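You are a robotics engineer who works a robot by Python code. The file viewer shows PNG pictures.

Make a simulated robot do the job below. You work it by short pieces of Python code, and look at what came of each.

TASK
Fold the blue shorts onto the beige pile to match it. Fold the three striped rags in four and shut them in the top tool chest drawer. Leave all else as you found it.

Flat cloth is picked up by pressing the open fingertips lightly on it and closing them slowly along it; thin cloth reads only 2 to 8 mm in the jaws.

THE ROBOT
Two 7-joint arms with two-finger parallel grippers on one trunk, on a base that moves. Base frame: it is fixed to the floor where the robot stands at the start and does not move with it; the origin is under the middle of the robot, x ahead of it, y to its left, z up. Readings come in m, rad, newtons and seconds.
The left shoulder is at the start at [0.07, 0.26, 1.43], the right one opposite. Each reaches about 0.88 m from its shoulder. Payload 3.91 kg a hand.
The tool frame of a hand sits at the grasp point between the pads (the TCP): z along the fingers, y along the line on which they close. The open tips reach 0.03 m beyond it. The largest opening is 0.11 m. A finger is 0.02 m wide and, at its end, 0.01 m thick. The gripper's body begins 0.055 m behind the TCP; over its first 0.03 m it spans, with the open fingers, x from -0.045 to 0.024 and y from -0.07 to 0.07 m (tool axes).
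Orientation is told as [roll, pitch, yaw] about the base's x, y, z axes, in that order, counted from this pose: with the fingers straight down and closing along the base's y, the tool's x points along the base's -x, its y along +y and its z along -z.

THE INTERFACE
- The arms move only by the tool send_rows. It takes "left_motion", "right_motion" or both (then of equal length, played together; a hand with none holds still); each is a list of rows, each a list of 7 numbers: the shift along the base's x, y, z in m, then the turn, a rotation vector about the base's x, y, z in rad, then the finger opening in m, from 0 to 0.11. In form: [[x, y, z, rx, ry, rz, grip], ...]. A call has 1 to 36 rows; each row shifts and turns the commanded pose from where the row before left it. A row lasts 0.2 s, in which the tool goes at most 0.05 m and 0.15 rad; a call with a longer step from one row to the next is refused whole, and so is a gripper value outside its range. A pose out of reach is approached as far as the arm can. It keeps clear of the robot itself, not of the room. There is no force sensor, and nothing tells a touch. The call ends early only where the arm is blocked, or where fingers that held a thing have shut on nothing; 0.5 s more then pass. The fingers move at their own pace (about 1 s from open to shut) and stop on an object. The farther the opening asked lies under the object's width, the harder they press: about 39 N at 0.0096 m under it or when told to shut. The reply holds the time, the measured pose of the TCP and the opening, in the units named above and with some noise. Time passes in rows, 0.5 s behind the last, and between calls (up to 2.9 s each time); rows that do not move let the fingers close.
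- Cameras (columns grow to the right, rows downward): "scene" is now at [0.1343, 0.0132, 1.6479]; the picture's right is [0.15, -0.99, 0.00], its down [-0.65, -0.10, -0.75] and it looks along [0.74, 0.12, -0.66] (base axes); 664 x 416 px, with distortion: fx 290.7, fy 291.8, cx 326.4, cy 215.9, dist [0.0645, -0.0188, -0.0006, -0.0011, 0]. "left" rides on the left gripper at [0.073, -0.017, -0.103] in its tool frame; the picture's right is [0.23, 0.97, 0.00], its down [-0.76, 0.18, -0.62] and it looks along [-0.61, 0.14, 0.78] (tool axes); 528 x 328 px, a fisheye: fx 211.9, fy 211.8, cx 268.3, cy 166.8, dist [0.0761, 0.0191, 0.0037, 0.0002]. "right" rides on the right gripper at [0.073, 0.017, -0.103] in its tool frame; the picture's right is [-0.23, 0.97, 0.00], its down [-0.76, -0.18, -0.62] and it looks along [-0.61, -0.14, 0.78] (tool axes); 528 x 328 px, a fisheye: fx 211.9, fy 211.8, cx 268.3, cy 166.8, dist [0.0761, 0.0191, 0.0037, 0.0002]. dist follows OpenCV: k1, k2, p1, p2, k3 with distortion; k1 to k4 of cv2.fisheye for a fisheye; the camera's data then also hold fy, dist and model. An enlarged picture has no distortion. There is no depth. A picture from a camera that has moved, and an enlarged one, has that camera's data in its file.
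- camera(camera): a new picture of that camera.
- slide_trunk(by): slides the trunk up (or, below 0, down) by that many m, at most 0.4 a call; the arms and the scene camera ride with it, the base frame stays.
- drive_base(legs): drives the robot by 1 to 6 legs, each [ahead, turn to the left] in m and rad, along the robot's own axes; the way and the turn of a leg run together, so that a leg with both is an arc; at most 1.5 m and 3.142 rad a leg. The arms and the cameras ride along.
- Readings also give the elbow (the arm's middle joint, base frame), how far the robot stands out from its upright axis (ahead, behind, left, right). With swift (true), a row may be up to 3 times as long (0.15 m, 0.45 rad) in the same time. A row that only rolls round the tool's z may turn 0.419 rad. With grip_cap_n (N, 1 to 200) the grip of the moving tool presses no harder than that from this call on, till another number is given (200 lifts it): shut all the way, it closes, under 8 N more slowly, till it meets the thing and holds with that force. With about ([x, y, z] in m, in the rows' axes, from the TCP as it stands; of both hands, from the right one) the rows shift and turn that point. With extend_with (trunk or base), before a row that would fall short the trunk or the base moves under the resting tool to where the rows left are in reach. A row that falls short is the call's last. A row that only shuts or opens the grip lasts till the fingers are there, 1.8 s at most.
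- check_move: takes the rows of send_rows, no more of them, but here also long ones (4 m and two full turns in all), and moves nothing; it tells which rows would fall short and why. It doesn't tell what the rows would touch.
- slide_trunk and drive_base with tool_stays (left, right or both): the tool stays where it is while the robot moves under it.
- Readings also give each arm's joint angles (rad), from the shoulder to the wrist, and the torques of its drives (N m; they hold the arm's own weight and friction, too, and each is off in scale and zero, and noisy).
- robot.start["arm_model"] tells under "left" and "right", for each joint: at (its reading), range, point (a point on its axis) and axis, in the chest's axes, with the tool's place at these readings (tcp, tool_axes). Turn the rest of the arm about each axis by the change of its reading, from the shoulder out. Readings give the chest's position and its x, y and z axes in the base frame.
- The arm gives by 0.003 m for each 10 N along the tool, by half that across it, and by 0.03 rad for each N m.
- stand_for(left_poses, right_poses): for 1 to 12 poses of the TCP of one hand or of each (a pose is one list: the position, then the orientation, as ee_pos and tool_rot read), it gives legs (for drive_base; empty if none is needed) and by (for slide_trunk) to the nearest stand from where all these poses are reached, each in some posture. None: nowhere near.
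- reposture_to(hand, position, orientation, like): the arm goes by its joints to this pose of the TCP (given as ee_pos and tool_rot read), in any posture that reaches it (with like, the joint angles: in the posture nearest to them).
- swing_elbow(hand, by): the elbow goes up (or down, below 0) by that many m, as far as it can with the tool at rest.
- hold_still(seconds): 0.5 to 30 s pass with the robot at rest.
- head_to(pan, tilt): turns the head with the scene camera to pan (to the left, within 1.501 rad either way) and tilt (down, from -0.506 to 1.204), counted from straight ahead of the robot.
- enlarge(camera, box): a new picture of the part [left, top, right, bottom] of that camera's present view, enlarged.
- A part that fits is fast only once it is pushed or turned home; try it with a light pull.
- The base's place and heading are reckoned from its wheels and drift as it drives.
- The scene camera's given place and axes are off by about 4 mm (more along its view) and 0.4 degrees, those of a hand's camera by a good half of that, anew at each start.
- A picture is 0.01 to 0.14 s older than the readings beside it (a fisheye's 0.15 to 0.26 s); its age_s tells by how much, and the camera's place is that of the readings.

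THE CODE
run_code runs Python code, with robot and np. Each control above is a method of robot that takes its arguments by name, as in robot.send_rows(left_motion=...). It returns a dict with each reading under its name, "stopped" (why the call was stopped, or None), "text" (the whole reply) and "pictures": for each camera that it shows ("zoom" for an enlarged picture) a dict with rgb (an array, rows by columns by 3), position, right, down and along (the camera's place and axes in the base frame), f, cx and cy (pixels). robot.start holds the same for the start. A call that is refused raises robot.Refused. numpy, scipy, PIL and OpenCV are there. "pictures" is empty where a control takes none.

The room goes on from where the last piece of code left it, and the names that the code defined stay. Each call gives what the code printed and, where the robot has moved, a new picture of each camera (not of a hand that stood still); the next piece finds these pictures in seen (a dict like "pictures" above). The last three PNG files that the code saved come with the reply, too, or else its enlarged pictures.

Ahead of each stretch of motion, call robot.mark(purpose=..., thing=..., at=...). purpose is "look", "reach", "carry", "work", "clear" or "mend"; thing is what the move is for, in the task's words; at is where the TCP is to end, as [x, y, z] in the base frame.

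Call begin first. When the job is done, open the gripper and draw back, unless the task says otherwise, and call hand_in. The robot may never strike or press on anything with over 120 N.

Request:
begin()

```text
The code runs in /workdir/runs/start0.
t: 0.0
left_ee_pos: [0.5547, 0.3554, 0.9297]
left_tool_rot: [0.0, 0.002, -0.002]
left_finger_gap: 0.11
left_joint angles: [0.415, 0.082, 0.155, 1.318, 0.07, -1.744, -0.246]
left_joint torques: [21.29, 2.41, -0.11, 5.74, -0.05, 0.08, 0.02]
left_elbow: [0.25, 0.296, 1.098]
right_ee_pos: [0.4495, -0.084, 0.9134]
right_tool_rot: [0.0, 0.0, 0.0]
right_finger_gap: 0.11
right_joint angles: [0.194, -0.082, -0.445, 1.58, 0.049, -1.791, 0.405]
right_joint torques: [9.55, -6.92, 0.68, 4.22, 0.04, 0.01, 0.01]
right_elbow: [0.17, -0.216, 1.066]
trunk travel left (down, up): [-0.94, 0.0]
robot x, y, heading: [-0.0023, 0.0004, -0.0]
stands out: [0.6, 0.28, 0.42, 0.32]
chest position: [0.0002, 0.0001, 1.4299]
chest axes: [[1.0, 0.0, -0.0001], [0.0, 1.0, -0.0001], [0.0001, 0.0001, 1.0]]
head pan, tilt: [0.154, 0.721]
at 0 s; pictures: scene, right, left
```

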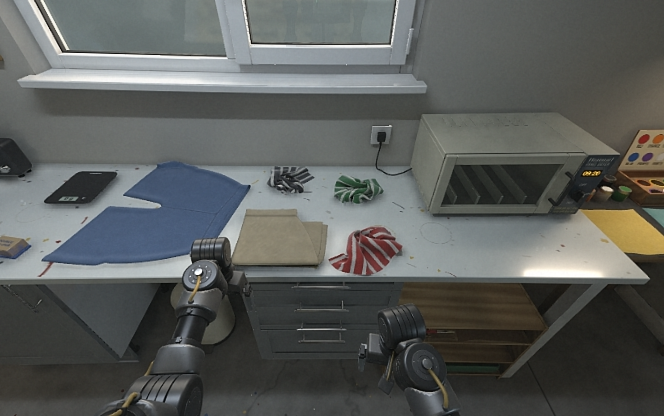

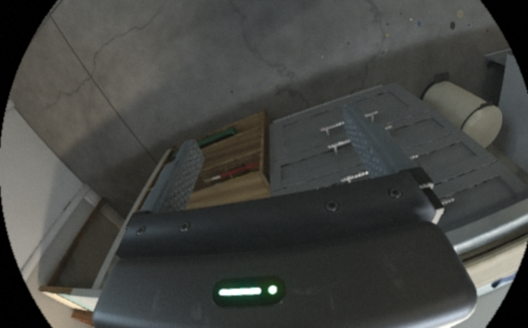

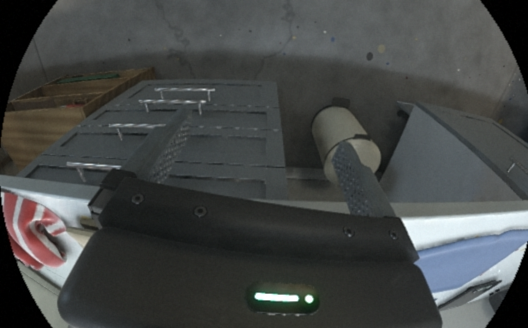

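```python
import numpy as np, cv2, os
from PIL import Image
print(robot.start.keys())
sc=robot.start['pictures']['scene']
print({k:(v if k!='rgb' else v.shape) for k,v in sc.items()})
print(robot.start['arm_model'])
def zoom(cam,box,name):
    r=robot.enlarge(camera=cam,box=box)
    p=r['pictures']['zoom']
    Image.fromarray(p['rgb']).save(name)
    return p
z1=zoom('scene',[30,140,270,290],'z1.png')
z2=zoom('scene',[220,150,420,290],'z2.png')
z3=zoom('scene',[220,260,420,385],'z3.png')
print({k:(v if k!='rgb' else v.shape) for k,v in z1.items()})
```

```text
dict_keys(['stopped', 'text', 't', 'left_ee_pos', 'left_tool_rot', 'left_finger_gap', 'left_joint angles', 'left_joint torques', 'left_elbow', 'right_ee_pos', 'right_tool_rot', 'right_finger_gap', 'right_joint angles', 'right_joint torques', 'right_elbow', 'trunk travel left (down, up)', 'robot x, y, heading', 'stands out', 'chest position', 'chest axes', 'head pan, tilt', 'pictures', 'arm_model'])
{'position': array([0.1343, 0.0132, 1.6479]), 'right': array([ 1.532e-01, -9.882e-01,  1.000e-04]), 'down': array([-0.652 , -0.1012, -0.7514]), 'along': array([ 0.7426,  0.1151, -0.6598]), 'f': 290.7, 'cx': 326.4, 'cy': 215.9, 'fy': 291.8, 'dist': array([ 0.0645, -0.0188, -0.0006, -0.0011,  0.    ]), 'model': 'radial', 'age_s': 0.021, 'rgb': (416, 664, 3)}
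{'left': {'at': [0.41591, 0.08273, 0.15481, 1.31825, 0.07016, -1.74323, -0.24522], 'range': [[-1.15192, 2.96706], [-0.40143, 2.56563], [-2.56563, 2.56563], [0.03491, 2.51327], [-1.46608, 1.46608], [-2.00713, 2.00713], [-3.00197, 3.00197]], 'point': [[0.0698, 0.1877, 0.0001], [0.0698, 0.26, 0.0001], [0.1155, 0.2694, -0.1034], [0.25, 0.2961, -0.3321], [0.4805, 0.3367, -0.3232], [0.5546, 0.3552, -0.3099], [0.5545, 0.3552, -0.3649]], 'axis': [[0.0, -1.0, -0.0001], [0.9147, 0.0, 0.4041], [-0.4027, -0.0828, 0.9116], [0.174, -0.9847, -0.0125], [-0.1654, -0.0418, 0.9853], [0.2417, -0.9704, -0.0006], [0.001, -0.0003, 1.0]], 'slides': [False, False, False, False, False, False, False], 'tcp': [0.5544, 0.3552, -0.4999], 'tool_axes': [[-1.0, 0.0012, 0.001], [0.0012, 1.0, 0.0003], [-0.001, 0.0003, -1.0]]}, 'right': {'at': [0.19408, -0.08186, -0.44471, 1.5797, 0.048, -1.79001, 0.40474], 'range': [[-1.15192, 2.96706], [-0.40143, 2.56563], [-2.56563, 2.56563], [0.03491, 2.51327], [-1.46608, 1.46608], [-2.00713, 2.00713], [-3.00197, 3.00197]], 'point': [[0.0698, -0.1879, 0.0001], [0.0698, -0.2603, 0.0001], [0.0916, -0.251, -0.111], [0.1698, -0.216, -0.3635], [0.3796, -0.114, -0.3433], [0.4492, -0.0842, -0.3264], [0.4492, -0.0842, -0.3814]], 'axis': [[0.0, -1.0, -0.0001], [-0.9812, 0.0, -0.193], [0.1924, 0.0819, -0.9779], [0.4364, -0.8997, 0.0105], [0.2003, 0.0857, -0.976], [0.3938, -0.9192, 0.0001], [0.0005, 0.0001, -1.0]], 'slides': [False, False, False, False, False, False, False], 'tcp': [0.4493, -0.0842, -0.5164], 'tool_axes': [[-1.0, 0.0001, -0.0005], [0.0001, 1.0, 0.0001], [0.0005, 0.0001, -1.0]]}}
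{'position': array([0.1343, 0.0132, 1.6479]), 'right': array([ 1.532e-01, -9.882e-01,  1.000e-04]), 'down': array([-0.652 , -0.1012, -0.7514]), 'along': array([ 0.7426,  0.1151, -0.6598]), 'f': 812.6, 'cx': 805.6, 'cy': 209.8, 'age_s': 0.021, 'rgb': (415, 664, 3)}
at 0 s; pictures: z1.png, z2.png, z3.png
```

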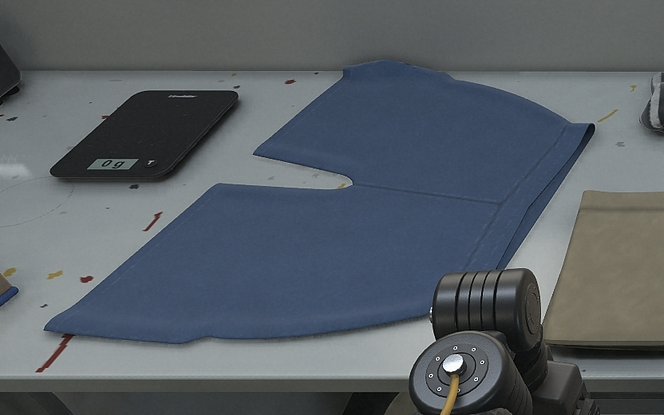

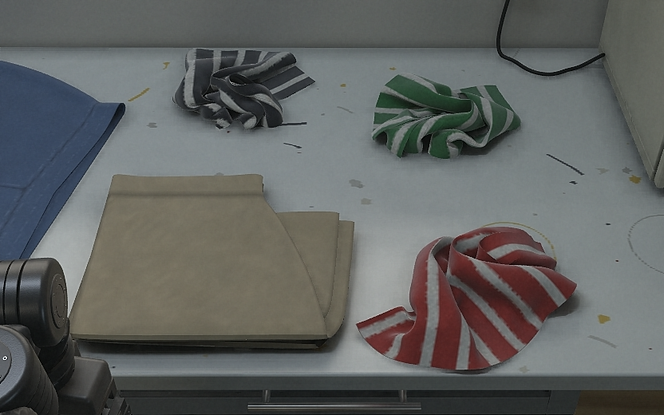

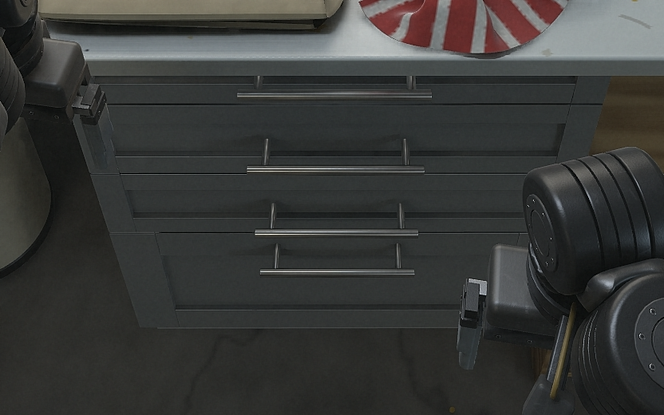

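```python
z1=zoom('scene',[225,198,335,275],'z1.png')
z2=zoom('scene',[255,155,395,215],'z2.png')
z3=zoom('scene',[320,215,415,285],'z3.png')
```

```text
at 0 s; pictures: z1.png, z2.png, z3.png
```

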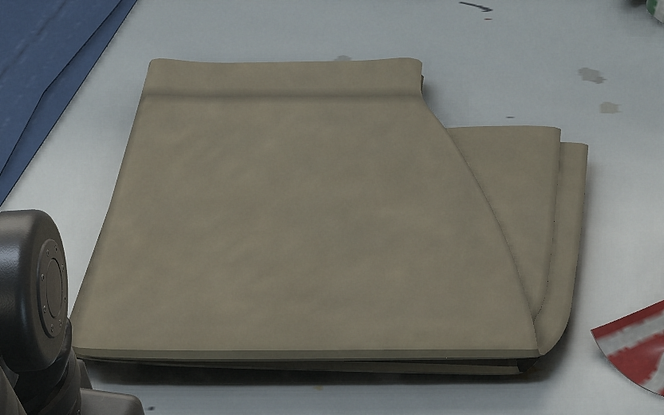

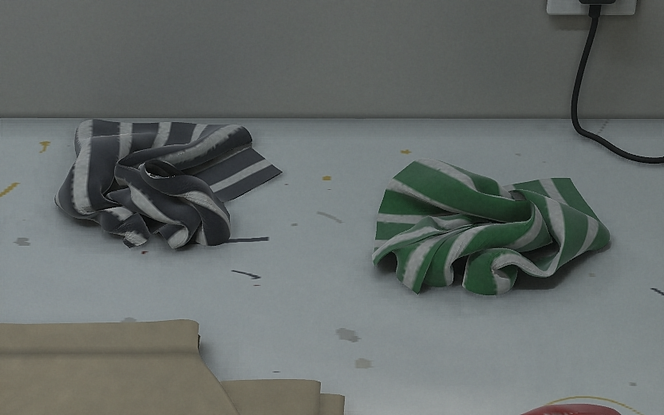

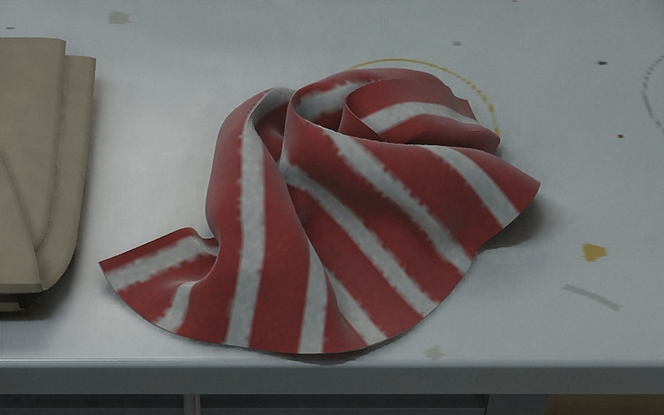

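```python
helpers = r'''
import numpy as np, cv2
from PIL import Image
from scipy.spatial.transform import Rotation as Rot
def K_of(p): return np.array([[p['f'],0,p['cx']],[0,p.get('fy',p['f']),p['cy']],[0,0,1.]])
def Rc(p):
    M=np.array([p['right'],p['down'],p['along']]).T
    u,s,vt=np.linalg.svd(M); return u@vt
def ray(p,uv):
    uv=np.array(uv,float).reshape(-1,1,2); K=K_of(p)
    m=p.get('model',None)
    if m is None or p.get('dist') is None:
        n=(uv[:,0]-[K[0,2],K[1,2]])/[K[0,0],K[1,1]]
        d=np.c_[n,np.ones(len(n))]
    elif m=='radial':
        n=cv2.undistortPointsIter(uv,K,np.array(p['dist'],float),None,None,(3,50,1e-9))[:,0]
        d=np.c_[n,np.ones(len(n))]
    else:
        n=(uv[:,0]-[K[0,2],K[1,2]])/[K[0,0],K[1,1]]
        td=np.linalg.norm(n,axis=1); k=p['dist']; th=td.copy()
        for i in range(20):
            f=th*(1+k[0]*th**2+k[1]*th**4+k[2]*th**6+k[3]*th**8)-td
            df=1+3*k[0]*th**2+5*k[1]*th**4+7*k[2]*th**6+9*k[3]*th**8
            th=th-f/df
        d=np.c_[n/np.maximum(td,1e-9)[:,None]*np.sin(th)[:,None],np.cos(th)]
    d=d@Rc(p).T
    return d/np.linalg.norm(d,axis=1)[:,None]
def onz(p,uv,z):
    d=ray(p,uv); o=np.array(p['position'])
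    t=(z-o[2])/d[:,2]
    return (o+t[:,None]*d).squeeze()
def onx(p,uv,x):
    d=ray(p,uv); o=np.array(p['position'])
    t=(x-o[0])/d[:,0]
    return (o+t[:,None]*d).squeeze()
def proj(p,P):
    P=np.array(P,float).reshape(-1,3); c=(P-np.array(p['position']))@Rc(p); K=K_of(p)
    m=p.get('model',None)
    if m is None or p.get('dist') is None:
        n=c[:,:2]/c[:,2:3]
    elif m=='radial':
        k=p['dist']; n=c[:,:2]/c[:,2:3]; x,y=n[:,0],n[:,1]; r2=x*x+y*y
        r2c=np.minimum(r2,3.0)
        g=1+k[0]*r2c+k[1]*r2c**2+k[4]*r2c**3
        n=np.c_[x*g+2*k[2]*x*y+k[3]*(r2+2*x*x), y*g+k[2]*(r2+2*y*y)+2*k[3]*x*y]
    else:
        k=p['dist']; r=np.linalg.norm(c[:,:2],axis=1); th=np.arctan2(r,c[:,2])
        td=th*(1+k[0]*th**2+k[1]*th**4+k[2]*th**6+k[3]*th**8)
        n=c[:,:2]/np.maximum(r,1e-9)[:,None]*td[:,None]
    return (n*[K[0,0],K[1,1]]+[K[0,2],K[1,2]]).squeeze()
def tri(obs):
    A=np.zeros((3,3));b=np.zeros(3);L=[]
    for p,uv in obs:
        d=ray(p,uv)[0];o=np.array(p['position']);M=np.eye(3)-np.outer(d,d);A+=M;b+=M@o;L.append((M,o))
    X=np.linalg.solve(A,b)
    return X,[float(np.linalg.norm(M@(X-o))) for M,o in L]
def ortho(ps,z,xr,yr,res=0.001,name=None,grid=0.05,gain=1.0):
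    # top view: up=+x, left=+y
    if isinstance(ps,dict): ps=[ps]
    xs=np.arange(xr[1],xr[0],-res); ys=np.arange(yr[1],yr[0],-res)
    X,Y=np.meshgrid(xs,ys,indexing='ij')
    P=np.c_[X.ravel(),Y.ravel(),np.full(X.size,z)]
    out=np.zeros(X.shape+(3,),np.uint8)
    for p in ps:
        uv=proj(p,P).reshape(X.shape+(2,)).astype(np.float32)
        im=cv2.remap(p['rgb'],uv[...,0],uv[...,1],cv2.INTER_CUBIC)
        h,w=p['rgb'].shape[:2]
        ok=(uv[...,0]>=1)&(uv[...,0]<w-2)&(uv[...,1]>=1)&(uv[...,1]<h-2)
        out[ok]=im[ok]
    raw=out.copy()
    out=np.clip(out.astype(float)*gain,0,255).astype(np.uint8)
    if grid:
        ov=out.copy()
        for x in np.arange(np.ceil(xr[0]/grid)*grid,xr[1],grid):
            r=int(round((xr[1]-x)/res)); cv2.line(ov,(0,r),(out.shape[1],r),(255,255,0),1)
        for y in np.arange(np.ceil(yr[0]/grid)*grid,yr[1],grid):
            c=int(round((yr[1]-y)/res)); cv2.line(ov,(c,0),(c,out.shape[0]),(255,255,0),1)
        out=cv2.addWeighted(ov,0.25,out,0.75,0)
        for x in np.arange(np.ceil(xr[0]/grid)*grid,xr[1],grid):
            r=int(round((xr[1]-x)/res)); cv2.putText(out,'%.2f'%x,(1,r-2),0,0.35,(255,255,0),1)
        for y in np.arange(np.ceil(yr[0]/grid)*grid,yr[1],grid):
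            c=int(round((yr[1]-y)/res)); cv2.putText(out,'%.2f'%y,(c+1,10),0,0.35,(255,255,0),1)
    if name: Image.fromarray(out).save(name)
    return raw
'''
open('helpers.py','w').write(helpers); exec(helpers)
np.set_printoptions(precision=4,suppress=True)
S0=robot.start['pictures']
print({k:(v if k!='rgb' else v.shape) for k,v in S0['left'].items()})
zl=zoom('left',[0,150,130,290],'z1.png')
zl2=zoom('left',[40,60,300,210],'z2.png')
zr=zoom('right',[260,70,528,300],'z3.png')
print({k:(v if k!='rgb' else v.shape) for k,v in zl.items()})
```

```text
{'position': array([0.4817, 0.339 , 1.0322]), 'right': array([-0.227 ,  0.9739,  0.0014]), 'down': array([0.7624, 0.1768, 0.6224]), 'along': array([ 0.6059,  0.1423, -0.7827]), 'f': 211.9, 'cx': 268.3, 'cy': 166.8, 'fy': 211.8, 'dist': array([0.0761, 0.0191, 0.0037, 0.0002]), 'model': 'fisheye', 'age_s': 0.161, 'rgb': (328, 528, 3)}
{'position': array([0.4817, 0.339 , 1.0322]), 'right': array([-0.227 ,  0.9739,  0.0014]), 'down': array([0.7624, 0.1768, 0.6224]), 'along': array([ 0.6059,  0.1423, -0.7827]), 'f': 232.3, 'cx': 497.9, 'cy': 29.8, 'age_s': 0.161, 'rgb': (528, 528, 3)}
at 0 s; pictures: z1.png, z2.png, z3.png
```

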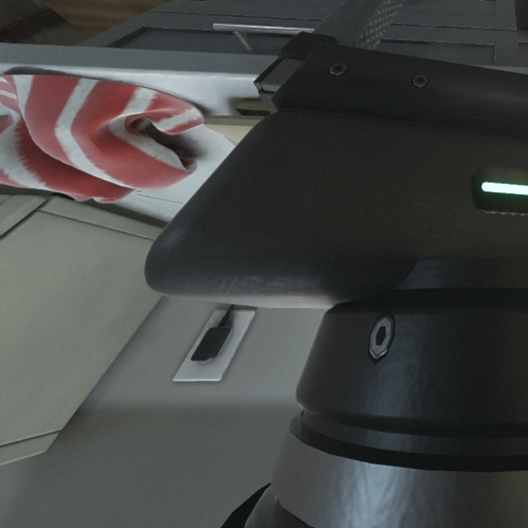

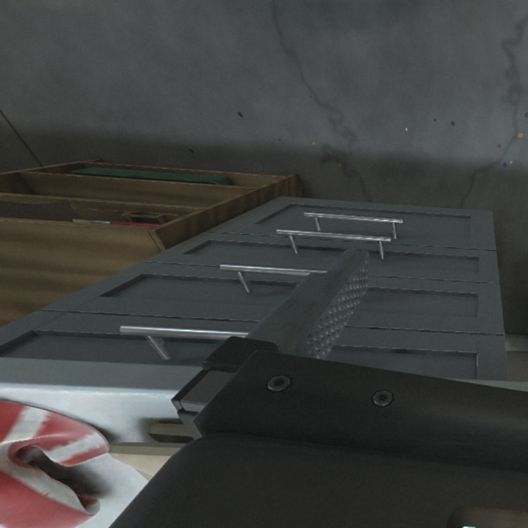

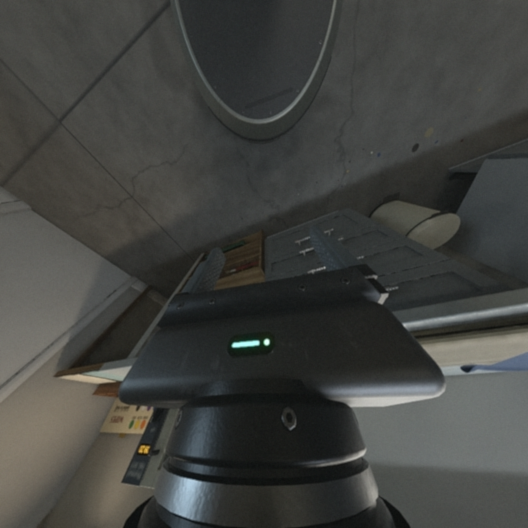

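```python
s3=zoom('scene',[220,260,420,385],'z3.png')
s4=zoom('scene',[320,215,415,285],'z4.png')
for a,b in [((432,95),(121,330)),((425,170),(221,267)),((417,233),(277,232)),((414,273),(304,214)),((255,233),(391,240)),((260,273),(403,221))]:
    print(tri([(s3,a),(zl2,b)]))
# table top front edge: plane of scene rays vs. left rays
def plane(p,a,b):
    d=ray(p,[a,b]); n=np.cross(d[0],d[1]); n/=np.linalg.norm(n); return n,n@np.array(p['position'])
zl3=zoom('left',[400,190,528,300],'z1.png')
zl4=zoom('left',[0,165,100,265],'z2.png')
s5=zoom('scene',[20,225,130,295],'z3.png')
```

```text
(array([0.7411, 0.0235, 0.7936]), [0.0025270872908199947, 0.002527087290820012])
(array([0.7427, 0.0233, 0.646 ]), [0.002476344917521712, 0.002476344917521777])
(array([0.742 , 0.0257, 0.5034]), [0.003234793679702126, 0.0032347936797021003])
(array([0.7421, 0.0248, 0.3975]), [0.003129634950929189, 0.003129634950929157])
(array([0.7132, 0.2248, 0.4982]), [0.002801400335527746, 0.0028014003355278008])
(array([0.7129, 0.2251, 0.3915]), [0.0023303604203136754, 0.0023303604203135627])
at 0 s; pictures: z1.png, z2.png, z3.png
```

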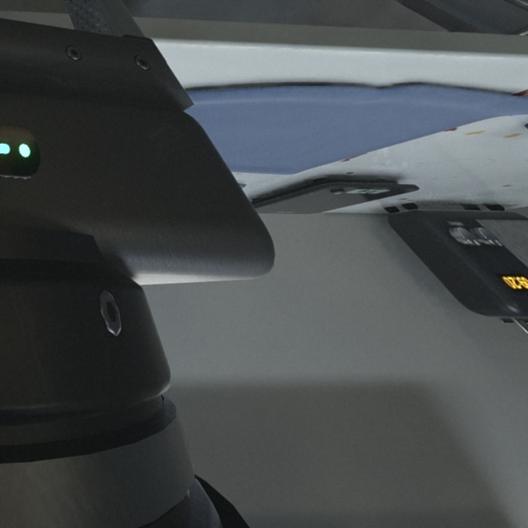

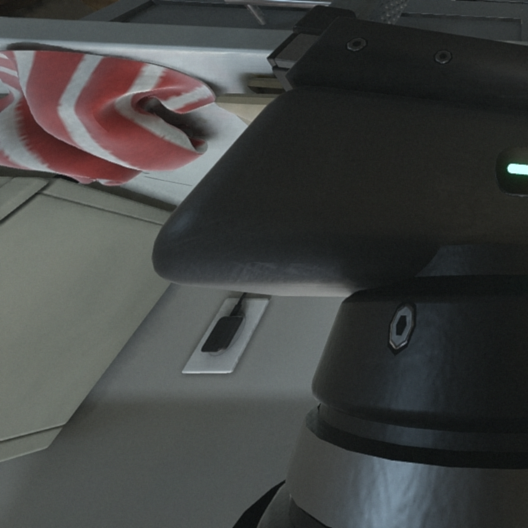

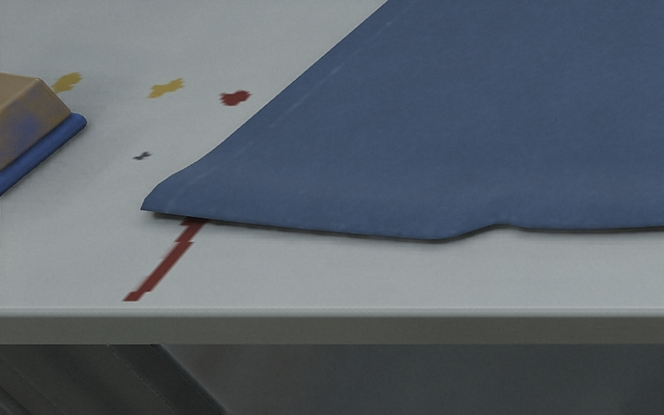

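```python
def line2(pl1,pl2,y):
    A=np.array([pl1[0],pl2[0],[0,1,0]]);b=np.array([pl1[1],pl2[1],y]);return np.linalg.solve(A,b)
# front top edge
d1=ray(s5,[(5,311)])[0]; d2=ray(s4,[(650,362)])[0]
n=np.cross(d1,d2);n/=np.linalg.norm(n); P1=(n,n@s5['position'])
d1=ray(zl3,[(520,55)])[0]; d2=ray(zl4,[(200,49)])[0]
n=np.cross(d1,d2);n/=np.linalg.norm(n); P2=(n,n@zl3['position'])
for y in (0,0.4,0.8): print(line2(P1,P2,y))
print(tri([(s4,(99,263)),(zl4,(216,100))]))
# socket corner
ss=zoom('scene',[355,115,410,155],'z1.png')
```

```text
[0.7091 0.     0.8995]
[0.6509 0.4    0.8947]
[0.5926 0.8    0.8898]
(array([0.7568, 0.1038, 0.9071]), [0.0012024708527934172, 0.0012024708527937238])
at 0 s; pictures: z1.png
```

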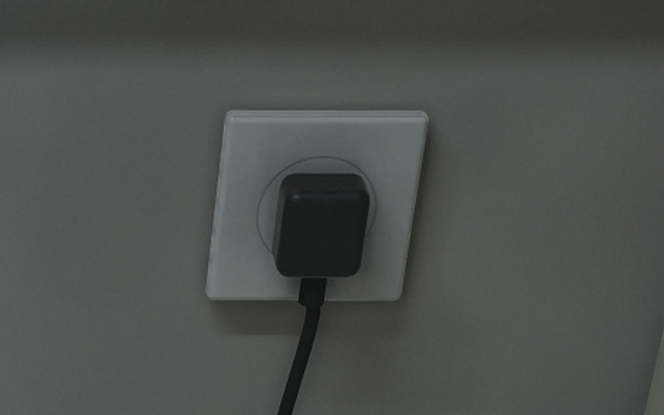

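```python
def tiles(cam,x0,y0,x1,y1,w=166,h=104):
    out=[]
    for yy in np.arange(y0,y1-20,h-14):
        for xx in np.arange(x0,x1-20,w-20):
            xx=min(xx,664-w); yy=min(yy,416-h)
            out.append(robot.enlarge(camera=cam,box=[int(xx),int(yy),int(xx+w),int(yy+h)])['pictures']['zoom'])
    return out
T0=tiles('scene',0,140,664,300)
ZT=0.897
_=ortho([S0['scene']]+T0,ZT,(0.5,1.45),(-0.85,1.2),res=0.0016,name='o1.png',grid=0.1,gain=1.3)
```

```text
at 0 s; pictures: o1.png
```

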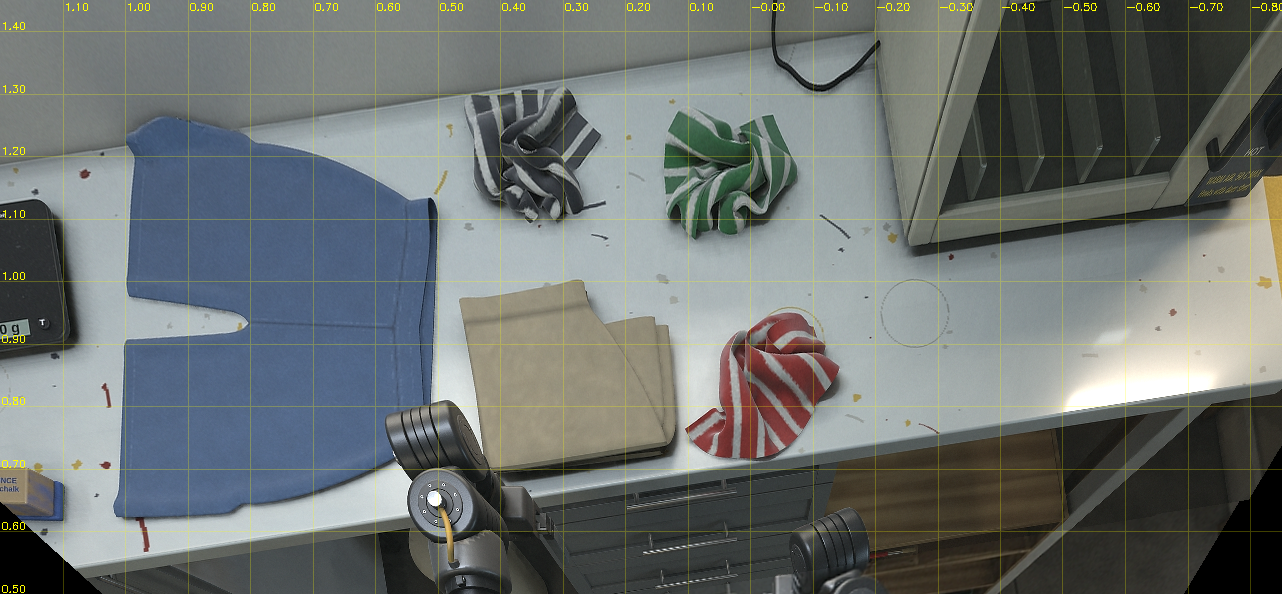

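```python
TH=0.145
def T(P):
    P=np.array(P,float); c,s=np.cos(TH),np.sin(TH)
    Q=P.copy(); Q[...,0]=c*P[...,0]+s*P[...,1]; Q[...,1]=-s*P[...,0]+c*P[...,1]; return Q
def B(P):
    P=np.array(P,float); c,s=np.cos(TH),np.sin(TH)
    Q=P.copy(); Q[...,0]=c*P[...,0]-s*P[...,1]; Q[...,1]=s*P[...,0]+c*P[...,1]; return Q
def onu(p,uv,u):
    d=T(ray(p,uv)); o=T(p['position']); t=(u-o[0])/d[:,0]; return (o+t[:,None]*d).squeeze()
for z in (0.02,0.1,0.2,0.3): print(z,onz(zr,[(262,139),(265,122),(172,5),(340,5)],z))
sc=S0['scene']
print('floor pts',T(onz(sc,[(262,359),(138,362),(117,362),(212,344),(499,376),(447,373)],0.0)))
print('chest',onu(s3,[(90,104),(603,104),(100,175),(110,232),(140,326),(237,95),(432,95)],0.772))
print('wall',onu(sc,[(50,70),(415,75),(427,92)],1.34), onu(sc,[(20,87),(427,92),(427,86)],1.26))
print(tri([(S0['scene'],(138,362)),(S0['left'],(399,103))]),tri([(S0['scene'],(262,359)),(S0['left'],(276,82))]))
z1=zoom('scene',[100,270,290,390],'z1.png')
z2=zoom('left',[260,60,500,210],'z2.png')
z3=zoom('right',[150,0,380,60],'z3.png')
```

```text
0.02 [[ 0.2572 -0.0489  0.02  ]
 [ 0.1978 -0.0179  0.02  ]
 [-0.1778 -0.3018  0.02  ]
 [-0.0311  0.3314  0.02  ]]
0.1 [[ 0.2667 -0.0503  0.1   ]
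 [ 0.212  -0.0218  0.1   ]
 [-0.1334 -0.2829  0.1   ]
 [ 0.0016  0.2994  0.1   ]]
0.2 [[ 0.2786 -0.0521  0.2   ]
 [ 0.2299 -0.0267  0.2   ]
 [-0.0779 -0.2593  0.2   ]
 [ 0.0424  0.2595  0.2   ]]
0.3 [[ 0.2905 -0.0539  0.3   ]
 [ 0.2478 -0.0316  0.3   ]
 [-0.0223 -0.2357  0.3   ]
 [ 0.0832  0.2195  0.3   ]]
floor pts [[ 0.8295  0.3504  0.    ]
 [ 0.8205  1.0073  0.    ]
 [ 0.8221  1.117   0.    ]
 [ 0.912   0.6464  0.    ]
 [ 0.7645 -0.8975  0.    ]
 [ 0.7714 -0.6347  0.    ]]
chest [[ 0.772   0.2944  0.7169]
 [ 0.772  -0.2805  0.7244]
 [ 0.772   0.3086  0.5677]
 [ 0.772   0.3195  0.4271]
 [ 0.772   0.321   0.1407]
 [ 0.772   0.1274  0.7362]
 [ 0.772  -0.089   0.7389]]
wall [[ 1.34    1.0357  1.3033]
 [ 1.34   -0.3343  1.3049]
 [ 1.34   -0.3944  1.2428]] [[ 1.26    1.108   1.2669]
 [ 1.26   -0.3686  1.2697]
 [ 1.26   -0.3637  1.2905]]
(array([0.6703, 1.121 , 0.003 ]), [0.007411142233452691, 0.007411142233452967]) (array([0.7232, 0.4315, 0.1251]), [0.0013949782945238275, 0.0013949782945236724])
at 0 s; pictures: z1.png, z2.png, z3.png
```

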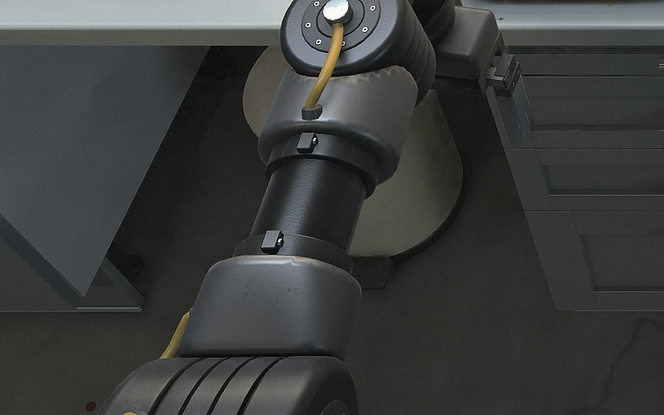

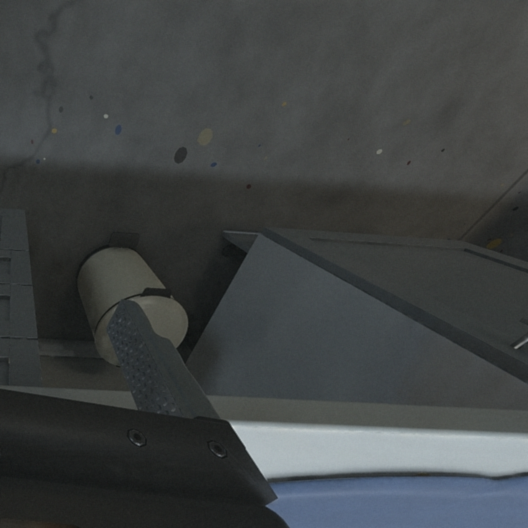

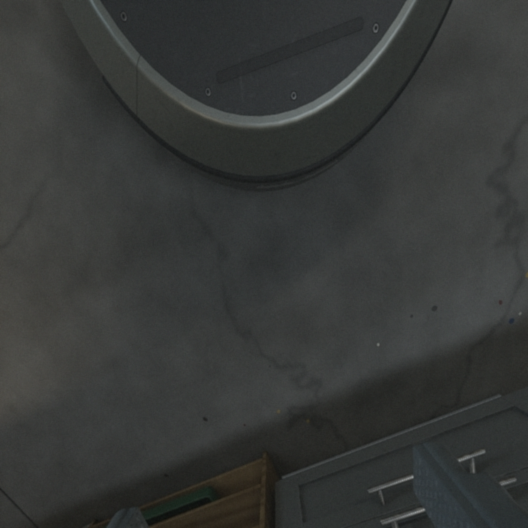

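```python
zb=zoom('right',[60,0,480,20],'z1.png')
zb2=zoom('left',[0,0,200,20],'z2.png')
kin=r'''
AM=robot.start['arm_model']
R0=np.array([[-1,0,0],[0,1,0],[0,0,-1.]])
def rpy2R(rpy): return Rot.from_euler('xyz',rpy).as_matrix()@R0
def R2rpy(R): return Rot.from_matrix(R@R0.T).as_euler('xyz')
def fk(side,q,full=False):
    m=AM[side]; R=np.eye(3); t=np.zeros(3); pts=[]; axs=[]
    for i in range(7):
        a=np.array(m['axis'][i]); a=a/np.linalg.norm(a); p=np.array(m['point'][i])
        pts.append(R@p+t); axs.append(R@a)
        th=q[i]-m['at'][i]; Kx=np.array([[0,-a[2],a[1]],[a[2],0,-a[0]],[-a[1],a[0],0]])
        Ri=np.eye(3)+np.sin(th)*Kx+(1-np.cos(th))*Kx@Kx
        t=R@(p-Ri@p)+t; R=R@Ri
    P=R@np.array(m['tcp'])+t; Rt=R@np.array(m['tool_axes']).T
    if full: return P,Rt,np.array(pts),np.array(axs)
    return P,Rt
def ik(side,P,R,q0,it=60):
    q=np.array(q0,float); rg=np.array(AM[side]['range']); mid=rg.mean(1); hw=(rg[:,1]-rg[:,0])/2
    for k in range(it):
        p,Rt,pts,axs=fk(side,q,True)
        e=np.r_[P-p,0.3*Rot.from_matrix(R@Rt.T).as_rotvec()]
        J=np.r_[np.cross(axs,p-pts).T,0.3*axs.T]
        Ji=J.T@np.linalg.inv(J@J.T+1e-4*np.eye(6))
        g=-0.15*((q-mid)/hw)**7
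        dq=Ji@e+(np.eye(7)-Ji@J)@g*(k<it-10)
        s=np.abs(dq).max()
        if s>0.25: dq*=0.25/s
        q=np.clip(q+dq,rg[:,0]+0.02,rg[:,1]-0.02)
    p,Rt=fk(side,q)
    return q,np.linalg.norm(P-p),np.linalg.norm(Rot.from_matrix(R@Rt.T).as_rotvec())
'''
open('kin.py','w').write(kin); exec(kin)
print(fk('left',robot.start['left_joint angles']))
print(fk('left',np.zeros(7),True))
```

```text
(array([ 0.5538,  0.3547, -0.5005]), array([[-1.    ,  0.0023, -0.0029],
       [ 0.0023,  1.    , -0.0006],
       [ 0.0029, -0.0007, -1.    ]]))
(array([ 0.0699,  0.2601, -0.878 ]), array([[-1.    ,  0.0002,  0.0002],
       [ 0.0002,  1.    ,  0.0001],
       [-0.0002,  0.0001, -1.    ]]), array([[ 0.0698,  0.1877,  0.0001],
       [ 0.0698,  0.26  ,  0.0001],
       [ 0.0698,  0.26  , -0.1134],
       [ 0.1008,  0.2601, -0.3783],
       [ 0.0698,  0.2601, -0.6104],
       [ 0.0698,  0.2601, -0.688 ],
       [ 0.0698,  0.2601, -0.743 ]]), array([[ 0.    , -1.    , -0.0001],
       [ 1.    ,  0.    ,  0.0001],
       [-0.0001, -0.0002,  1.    ],
       [-0.    , -1.    , -0.0001],
       [ 1.    , -0.0001,  0.0001],
       [-0.0001, -1.    , -0.0002],
       [-0.0002, -0.0001,  1.    ]]))
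at 0 s; pictures: z1.png, z2.png
```

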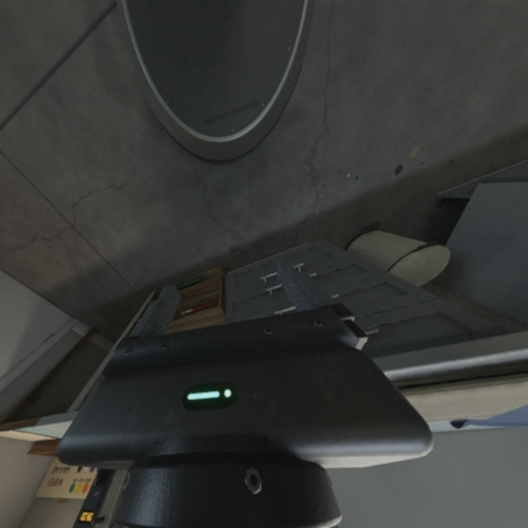

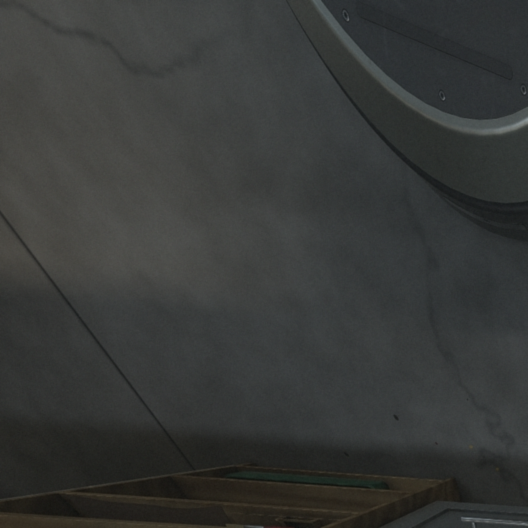

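```python
mot=r'''
ST={'last':robot.start}
CMD={}
def sync(r=None,sides=('left','right')):
    r=r or ST['last']
    for s in sides:
        g=CMD[s][2] if s in CMD else r[s+'_finger_gap']
        CMD[s]=[np.array(r[s+'_ee_pos'],float),rpy2R(r[s+'_tool_rot']),g]
def Rz(a): return Rot.from_rotvec([0,0,a]).as_matrix()
def ori(yaw,tilt=0,tdir=0):
    """table-frame yaw (deg); fingers lean by tilt (deg) so that they point toward table direction tdir (deg)"""
    a=np.radians(tdir)+TH
    ax=np.array([np.sin(a),-np.cos(a),0])
    return Rot.from_rotvec(ax*np.radians(tilt)).as_matrix()@Rz(np.radians(yaw)+TH)@R0
def tip(Pt,R,d=0.03):
    """TCP (base) for a fingertip centre given in the table frame"""
    return B(Pt)-R[:,2]*d
def build(L=None,Rr=None,v=0.045,w=0.14,ns=None):
    W={'left':L,'right':Rr}; W={k:x for k,x in W.items() if x is not None}
    n=len(next(iter(W.values()))); rows={k:[] for k in W}; cur={k:[CMD[k][0].copy(),CMD[k][1].copy(),CMD[k][2]] for k in W}
    for i in range(n):
        tg={};m=1
        for k in W:
            wp=W[k][i] or (None,None,None)
            p,R,g=wp
            p=cur[k][0] if p is None else np.array(p,float); R=cur[k][1] if R is None else R; g=cur[k][2] if g is None else g
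            dp=p-cur[k][0]; dr=Rot.from_matrix(R@cur[k][1].T).as_rotvec()
            vi=v[i] if hasattr(v,'__len__') else v
            m=max(m,int(np.ceil(np.linalg.norm(dp)/vi-1e-6)),int(np.ceil(np.linalg.norm(dr)/w-1e-6)))
            tg[k]=(p,R,g,dp,dr)
        if ns is not None and ns[i]: m=max(m,ns[i])
        for k in W:
            p,R,g,dp,dr=tg[k]; g0=cur[k][2]
            for j in range(m): rows[k].append([*map(float,dp/m),*map(float,dr/m),float(np.clip(g0+(g-g0)*(j+1)/m,0,0.11))])
            cur[k]=[p,R,g]
    return rows,cur
def show(r):
    s='t=%.1f stopped=%s base=%s chestz=%.3f'%(r['t'],r['stopped'],r['robot x, y, heading'],r['chest position'][2])
    for k in ('left','right'):
        R=rpy2R(r[k+'_tool_rot']); P=np.array(r[k+'_ee_pos'])
        s+='\n %s tipT=%s err=%s gap=%.4f q=%s elbowT=%s'%(k,T(P+0.03*R[:,2]),(P-CMD[k][0]).round(4),r[k+'_finger_gap'],np.round(r[k+'_joint angles'],2),T(r[k+'_elbow']).round(2))
    print(s)
def chk(L=None,Rr=None,**kw):
    rows,cur=build(L,Rr,**kw)
    n=len(next(iter(rows.values())))
    r=robot.check_move(**{k+'_motion':x[:36] for k,x in rows.items()})
    print(n,'rows;',r['text'][:700]); return r
def move(L=None,Rr=None,v=0.045,w=0.14,ns=None,quiet=False,**kw):
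    rows,cur=build(L,Rr,v,w,ns)
    n=len(next(iter(rows.values())))
    for a in range(0,n,36):
        r=robot.send_rows(**{k+'_motion':x[a:a+36] for k,x in rows.items()},**kw)
        ST['last']=r
        if r['stopped']:
            print('STOPPED',r['text'][:900]); sync(r,tuple(rows)); show(r); return r
    for k in cur: CMD[k]=cur[k]
    if not quiet: show(r)
    return r
def do(fn,**kw):
    r=getattr(robot,fn)(**kw); ST['last']=r
    if fn in('drive_base','slide_trunk','reposture_to'): sync(r)
    show(r); return r
def poseT(r=None):
    r=r or ST['last']; x,y,h=r['robot x, y, heading']; p=T([x,y,0]); return np.array([p[0],p[1],h-TH])
def simlegs(p,legs):
    u,v,h=p
    for a,t in legs:
        if abs(t)<1e-6: u+=a*np.cos(h); v+=a*np.sin(h)
        else:
            r=a/t; u+=r*(np.sin(h+t)-np.sin(h)); v+=-r*(np.cos(h+t)-np.cos(h)); h+=t
    return np.array([u,v,h])
def orthoT(ps,z,ur,vr,res=0.001,name=None,grid=0.05,gain=1.3):
    if isinstance(ps,dict): ps=[ps]
    qs=[dict(p,position=T(p['position']),right=T(p['right']),down=T(p['down']),along=T(p['along'])) for p in ps]
    return ortho(qs,z,ur,vr,res,name,grid,gain)
def look(ur,vr,z=None,res=0.001,name='o1.png',cam='scene',grid=0.05,gain=1.4,step=0.25):
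    z=ZT if z is None else z
    p=robot.camera(camera=cam)['pictures'][cam]; h,w=p['rgb'].shape[:2]; ps=[p]
    us=np.linspace(ur[0],ur[1],int(np.ceil((ur[1]-ur[0])/step))+1); vs=np.linspace(vr[0],vr[1],int(np.ceil((vr[1]-vr[0])/(1.5*step)))+1)
    for i in range(len(us)-1):
        for j in range(len(vs)-1):
            c=proj(p,B([[a,b,z] for a in us[i:i+2] for b in vs[j:j+2]]))
            x0,y0=np.maximum(c.min(0)-3,0); x1,y1=np.minimum(c.max(0)+3,[w,h])
            if x1-x0>12 and y1-y0>12:
                ps.append(robot.enlarge(camera=cam,box=[int(x0),int(y0),int(x1),int(y1)])['pictures']['zoom'])
    raw=orthoT(ps,z,ur,vr,res,name,grid,gain)
    return ps,raw
def zoomT(cam,Pt,half,name):
    p=robot.camera(camera=cam)['pictures'][cam]; h,w=p['rgb'].shape[:2]
    c=proj(p,B(Pt)); hx=half; hy=half*h/w
    x0=int(np.clip(c[0]-hx,0,w-2*hx)); y0=int(np.clip(c[1]-hy,0,h-2*hy))
    q=robot.enlarge(camera=cam,box=[x0,y0,int(x0+2*hx),int(y0+2*hy)])['pictures']['zoom']
    if name: save(q,name)
    return q
def save(q,name,gain=1.4,sc=1.5):
    im=np.clip(q['rgb'].astype(float)*gain,0,255).astype(np.uint8)
    if sc!=1: im=cv2.resize(im,None,fx=sc,fy=sc,interpolation=cv2.INTER_CUBIC)
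    Image.fromarray(im).save(name)
def px(uv,sc=1.5): return (np.array(uv,float)+0.5)/sc-0.5
'''
open('mot.py','w').write(mot); exec(mot)
sync()
from scipy.optimize import fsolve
p0=poseT(); print(p0)
f=lambda x: simlegs(p0,[[0.12,x[0]],[x[1],0],[0.22,x[2]]])-[0.50,0.60,0]
x=fsolve(f,[1.2,0.4,-1.1]); print(x)
legsA=[[0.12,float(x[0])],[float(x[1]),0.0],[0.22,float(x[2])]]
RL=Rz(-np.pi/2)@R0; RR=Rz(np.pi/2)@R0
chk([([0.42,0.42,1.10],RL,0.06)],[([0.42,-0.40,1.10],RR,0.06)])
```

```text
[-0.0022  0.0007 -0.145 ]
[ 1.2435  0.4924 -1.0985]
12 rows; left hand would fall short: row 5, 6, 7, 8, 9, 10, 11, 12 (row 5: joint 6 at its end (1 is at the shoulder); short by 0.006 m and 0.035 rad; another posture of the arm reaches the last pose; with extend_with the robot looks for a place from which the rows are in reach)
right hand would fall short: row 2, 3, 4, 5, 6, 7, 8, 9, 10, 11, 12 (row 2: the arm would meet the robot's body; short by 0.027 m and 0.122 rad; another posture of the arm reaches the last pose; with extend_with the robot looks for a place from which the rows are in reach)
at 0 s; pictures: scene
```

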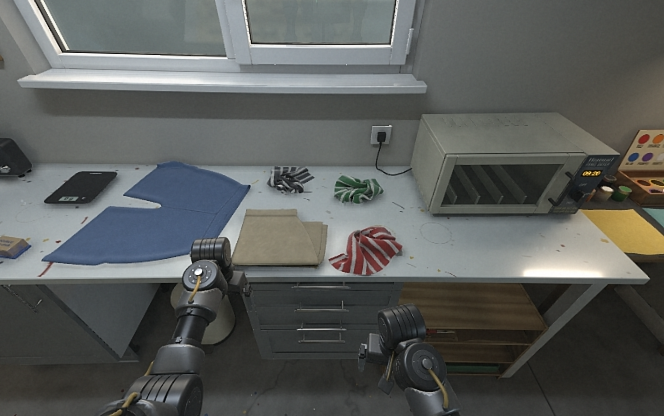

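```python
def chk(L=None,Rr=None,**kw):
    rows,cur=build(L,Rr,**kw)
    n=len(next(iter(rows.values())))
    r=robot.check_move(**{k+'_motion':x[:36] for k,x in rows.items()})
    print(n,'rows;',r['text'][:800])
Ry=lambda d: Rot.from_rotvec([0,-np.radians(d),0]).as_matrix()
chk([([0.50,0.42,1.05],Ry(20)@RL,0.06)],[([0.52,-0.2,0.98],None,0.06)])
chk([([0.50,0.42,1.05],Ry(20)@RL,0.06)],[([0.52,-0.38,1.05],Ry(20)@RR,0.06)])
chk([([0.50,0.42,1.02],RL,0.06)],[([0.50,-0.38,1.02],RR,0.06)])
# elbow family for some poses
def family(side,P,R,n=40):
    out=[]; rg=np.array(AM[side]['range']); rs=np.random.RandomState(0)
    for i in range(n):
        q0=np.array(AM[side]['at'])+rs.randn(7)*0.6; q0=np.clip(q0,rg[:,0]+.05,rg[:,1]-.05)
        q,e,er=ik(side,np.array(P),R,q0,40)
        if e<0.002 and er<0.01: out.append(np.r_[q,fk(side,q,True)[2][3]])
    out=np.array(out)
    return out[np.argsort(out[:,9])] if len(out) else out
np.set_printoptions(precision=3,suppress=True,linewidth=150)
for P in ([0.28,0.26,-0.5],[0.45,0.26,-0.2],[0.35,0.15,-0.2]):
    f=family('left',P,RL); print(P,len(f)); print(f[::max(1,len(f)//5)])
```

```text
12 rows; left hand would fall short: row 2, 3, 4, 5, 6, 7, 8, 9, 10, 11, 12 (row 2: the arm would meet the robot's body; short by 0.011 m and 0.122 rad; another posture of the arm reaches the last pose; with extend_with the robot looks for a place from which the rows are in reach)
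right hand would fall short: row 10, 11, 12 (row 10: the arm would meet the robot's body; short by 0.01 m and 0.0 rad; another posture of the arm reaches the last pose; with extend_with the robot looks for a place from which the rows are in reach)
12 rows; left hand would fall short: row 2, 3, 4, 5, 6, 7, 8, 9, 10, 11, 12 (row 2: the arm would meet the robot's body; short by 0.011 m and 0.122 rad; another posture of the arm reaches the last pose; with extend_with the robot looks for a place from which the rows are in reach)
right hand would fall short: row 3, 4, 5, 6, 7, 8, 9, 10, 11, 12 (row 3: the arm would meet the robot's body; short by 0.027 m and 0.122 rad; another posture of the arm reaches the last pose; with extend_with the robot looks for a place from which the rows are in reach)
12 rows; left hand would fall short: row 11, 12 (row 11: joint 6 at its end (1 is at the shoulder); short by 0.01 m and 0.122 rad; another posture of the arm reaches the last pose; with extend_with the robot looks for a place from which the rows are in reach)
right hand would fall short: row 2, 3, 4, 5, 6, 7, 8, 9, 10, 11, 12 (row 2: the arm would meet the robot's body; short by 0.018 m and 0.087 rad; another posture of the arm reaches the last pose; with extend_with the robot looks for a place from which the rows are in reach)
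[0.28, 0.26, -0.5] 35
[[-0.336  0.009 -0.011  2.192  0.016 -1.856 -1.573 -0.026  0.263 -0.367]
 [-0.332 -0.078  0.096  2.192 -0.148 -1.856 -1.544 -0.024  0.234 -0.367]
 [-0.319 -0.159  0.199  2.191 -0.306 -1.859 -1.517 -0.019  0.206 -0.365]
 [-0.301  0.223 -0.284  2.189  0.431 -1.862 -1.646 -0.012  0.335 -0.363]
 [-0.246  0.344 -0.46   2.186  0.677 -1.87  -1.688  0.009  0.375 -0.357]]
[0.45, 0.26, -0.2] 0
[]
[0.35, 0.15, -0.2] 0
[]
at 0 s; pictures: scene
```

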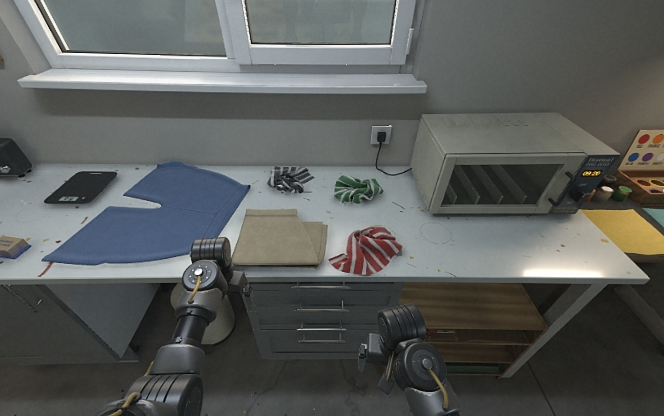

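```python
def c1(side,P=None,R=None,g=None,label=''):
    print(label,end=': ')
    if side=='left': chk([(P,R,g)],None)
    else: chk(None,[(P,R,g)])
pl=CMD['left'][0]; pr=CMD['right'][0]
for s,p in (('left',pl),('right',pr)):
    c1(s,p+[0,0,0.2],label='up')
    c1(s,None,RL,label='yaw-90')
    c1(s,None,RR,label='yaw+90')
    c1(s,None,Ry(45)@R0,label='tilt')
    c1(s,p+[0,0.3*(1 if s=='left' else -1),0],label='out')
    c1(s,p+[-0.25,0,0],label='back')
    c1(s,None,None,0.05,label='grip')
```

```text
up: 5 rows; left hand would fall short: row 1, 2, 3, 4, 5 (row 1: the arm would meet the robot's body; short by 0.01 m and 0.0 rad; another posture of the arm reaches the last pose; with extend_with the robot looks for a place from which the rows are in reach)
yaw-90: 12 rows; every row is in reach
yaw+90: 12 rows; every row is in reach
tilt: 6 rows; every row is in reach
out: 7 rows; left hand would fall short: row 7 (row 7: the arm is stretched; short by 0.011 m and 0.0 rad; the last pose is in reach with the trunk moved by -0.05 m; with extend_with the robot looks for a place from which the rows are in reach)
back: 6 rows; left hand would fall short: row 2, 3, 4, 5, 6 (row 2: the arm would meet the robot's body; short by 0.042 m and 0.0 rad; another posture of the arm reaches the last pose; with extend_with the robot looks for a place from which the rows are in reach)
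grip: 1 rows; every row is in reach
up: 5 rows; right hand would fall short: row 2, 3, 4, 5 (row 2: joint 6 at its end (1 is at the shoulder); short by 0.008 m and 0.0 rad; another posture of the arm reaches the last pose; with extend_with the robot looks for a place from which the rows are in reach)
yaw-90: 12 rows; every row is in reach
yaw+90: 12 rows; right hand would fall short: row 4, 5, 6, 7, 8, 9, 10, 11, 12 (row 4: the arm would meet the robot's body; short by 0.0 m and 0.122 rad; another posture of the arm reaches the last pose; with extend_with the robot looks for a place from which the rows are in reach)
tilt: 6 rows; every row is in reach
out: 7 rows; right hand would fall short: row 4, 5, 6, 7 (row 4: the arm would meet the robot's body; short by 0.011 m and 0.0 rad; another posture of the arm reaches the last pose; with extend_with the robot looks for a place from which the rows are in reach)
back: 6 rows; every row is in reach
grip: 1 rows; every row is in reach
at 0 s; pictures: scene
```

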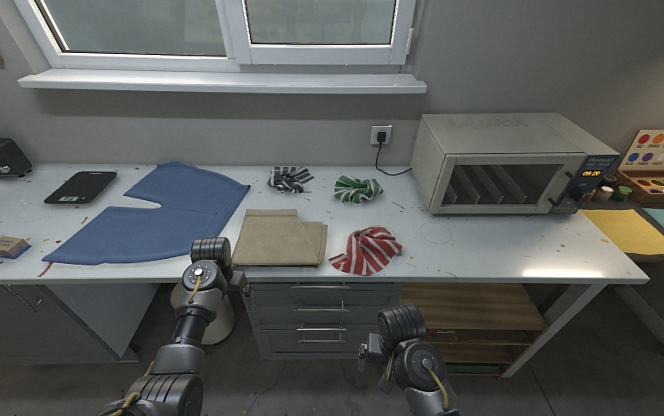

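```python
Lw=[([0.53,0.37,0.97],Ry(22)@Rz(-0.2)@R0,0.10),([0.50,0.44,1.08],Ry(35)@Rz(-1.1)@R0,0.07)]
Rw=[([0.47,-0.17,0.97],Ry(22)@Rz(0.2)@R0,0.10),([0.50,-0.42,1.08],Ry(35)@Rz(1.1)@R0,0.07)]
rows,cur=build(Lw,Rw)
r=robot.check_move(left_motion=rows['left'],right_motion=rows['right']); print(r['text'])
if 'short' not in r['text']:
    robot.mark(purpose='reach',thing='blue shorts',at=list(B([1.0,1.04,1.08])))
    move(Lw,Rw)
    do('drive_base',legs=legsA)
    do('head_to',pan=0.0,tilt=1.0)
    print(poseT())
```

```text
every row is in reach
t=3.8 stopped=None base=[-0.0023, 0.0004, -0.0] chestz=1.430
 left tipT=[0.575 0.361 1.056] err=[-0. -0.  0.] gap=0.0701 q=[ 0.43 -0.22  0.86  2.05  0.02 -1.76 -1.99] elbowT=[0.27 0.16 1.1 ]
 right tipT=[ 0.451 -0.49   1.055] err=[ 0.     0.    -0.001] gap=0.0701 q=[ 0.35 -0.2   0.71  2.07  0.15 -1.75 -1.97] elbowT=[ 0.19 -0.24  1.09]
t=14.4 stopped=None base=[0.3867, 0.6538, 0.161] chestz=1.430
 left tipT=[0.989 1.038 1.055] err=[0. 0. 0.] gap=0.0701 q=[ 0.39 -0.18  0.76  2.04  0.16 -1.77 -2.04] elbowT=[0.71 0.81 1.09]
 right tipT=[1.003 0.177 1.055] err=[0. 0. 0.] gap=0.0701 q=[ 0.32 -0.15  0.63  2.07  0.27 -1.76 -2.01] elbowT=[0.7  0.37 1.08]
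t=15.6 stopped=None base=[0.3867, 0.6538, 0.161] chestz=1.430
 left tipT=[0.988 1.038 1.055] err=[-0.  0. -0.] gap=0.0701 q=[ 0.39 -0.18  0.76  2.04  0.16 -1.77 -2.04] elbowT=[0.71 0.81 1.09]
 right tipT=[1.003 0.178 1.055] err=[-0.  0.  0.] gap=0.0701 q=[ 0.32 -0.15  0.63  2.07  0.27 -1.76 -2.01] elbowT=[0.7  0.37 1.08]
[0.477 0.591 0.016]
at 16 s; pictures: scene, right, left
```

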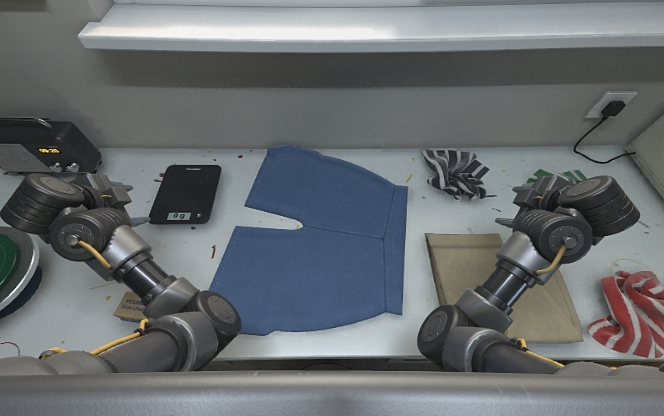

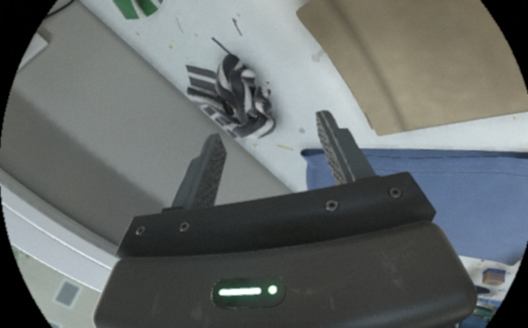

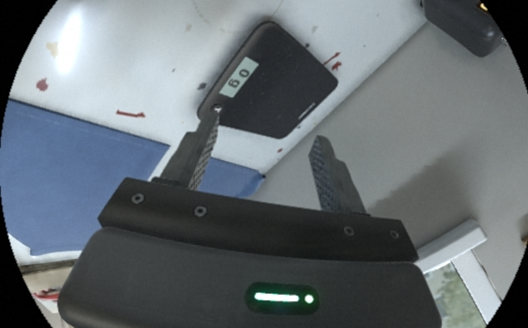

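```python
ps,raw=look((0.66,1.42),(-0.05,1.1),res=0.001,name='o1.png')
qa=zoomT('scene',[1.3,0.78,0.9],45,'z1.png')
qb=zoomT('left',[1.27,0.8,0.9],70,'z2.png')
```

```text
at 16 s; pictures: o1.png, z1.png, z2.png
```

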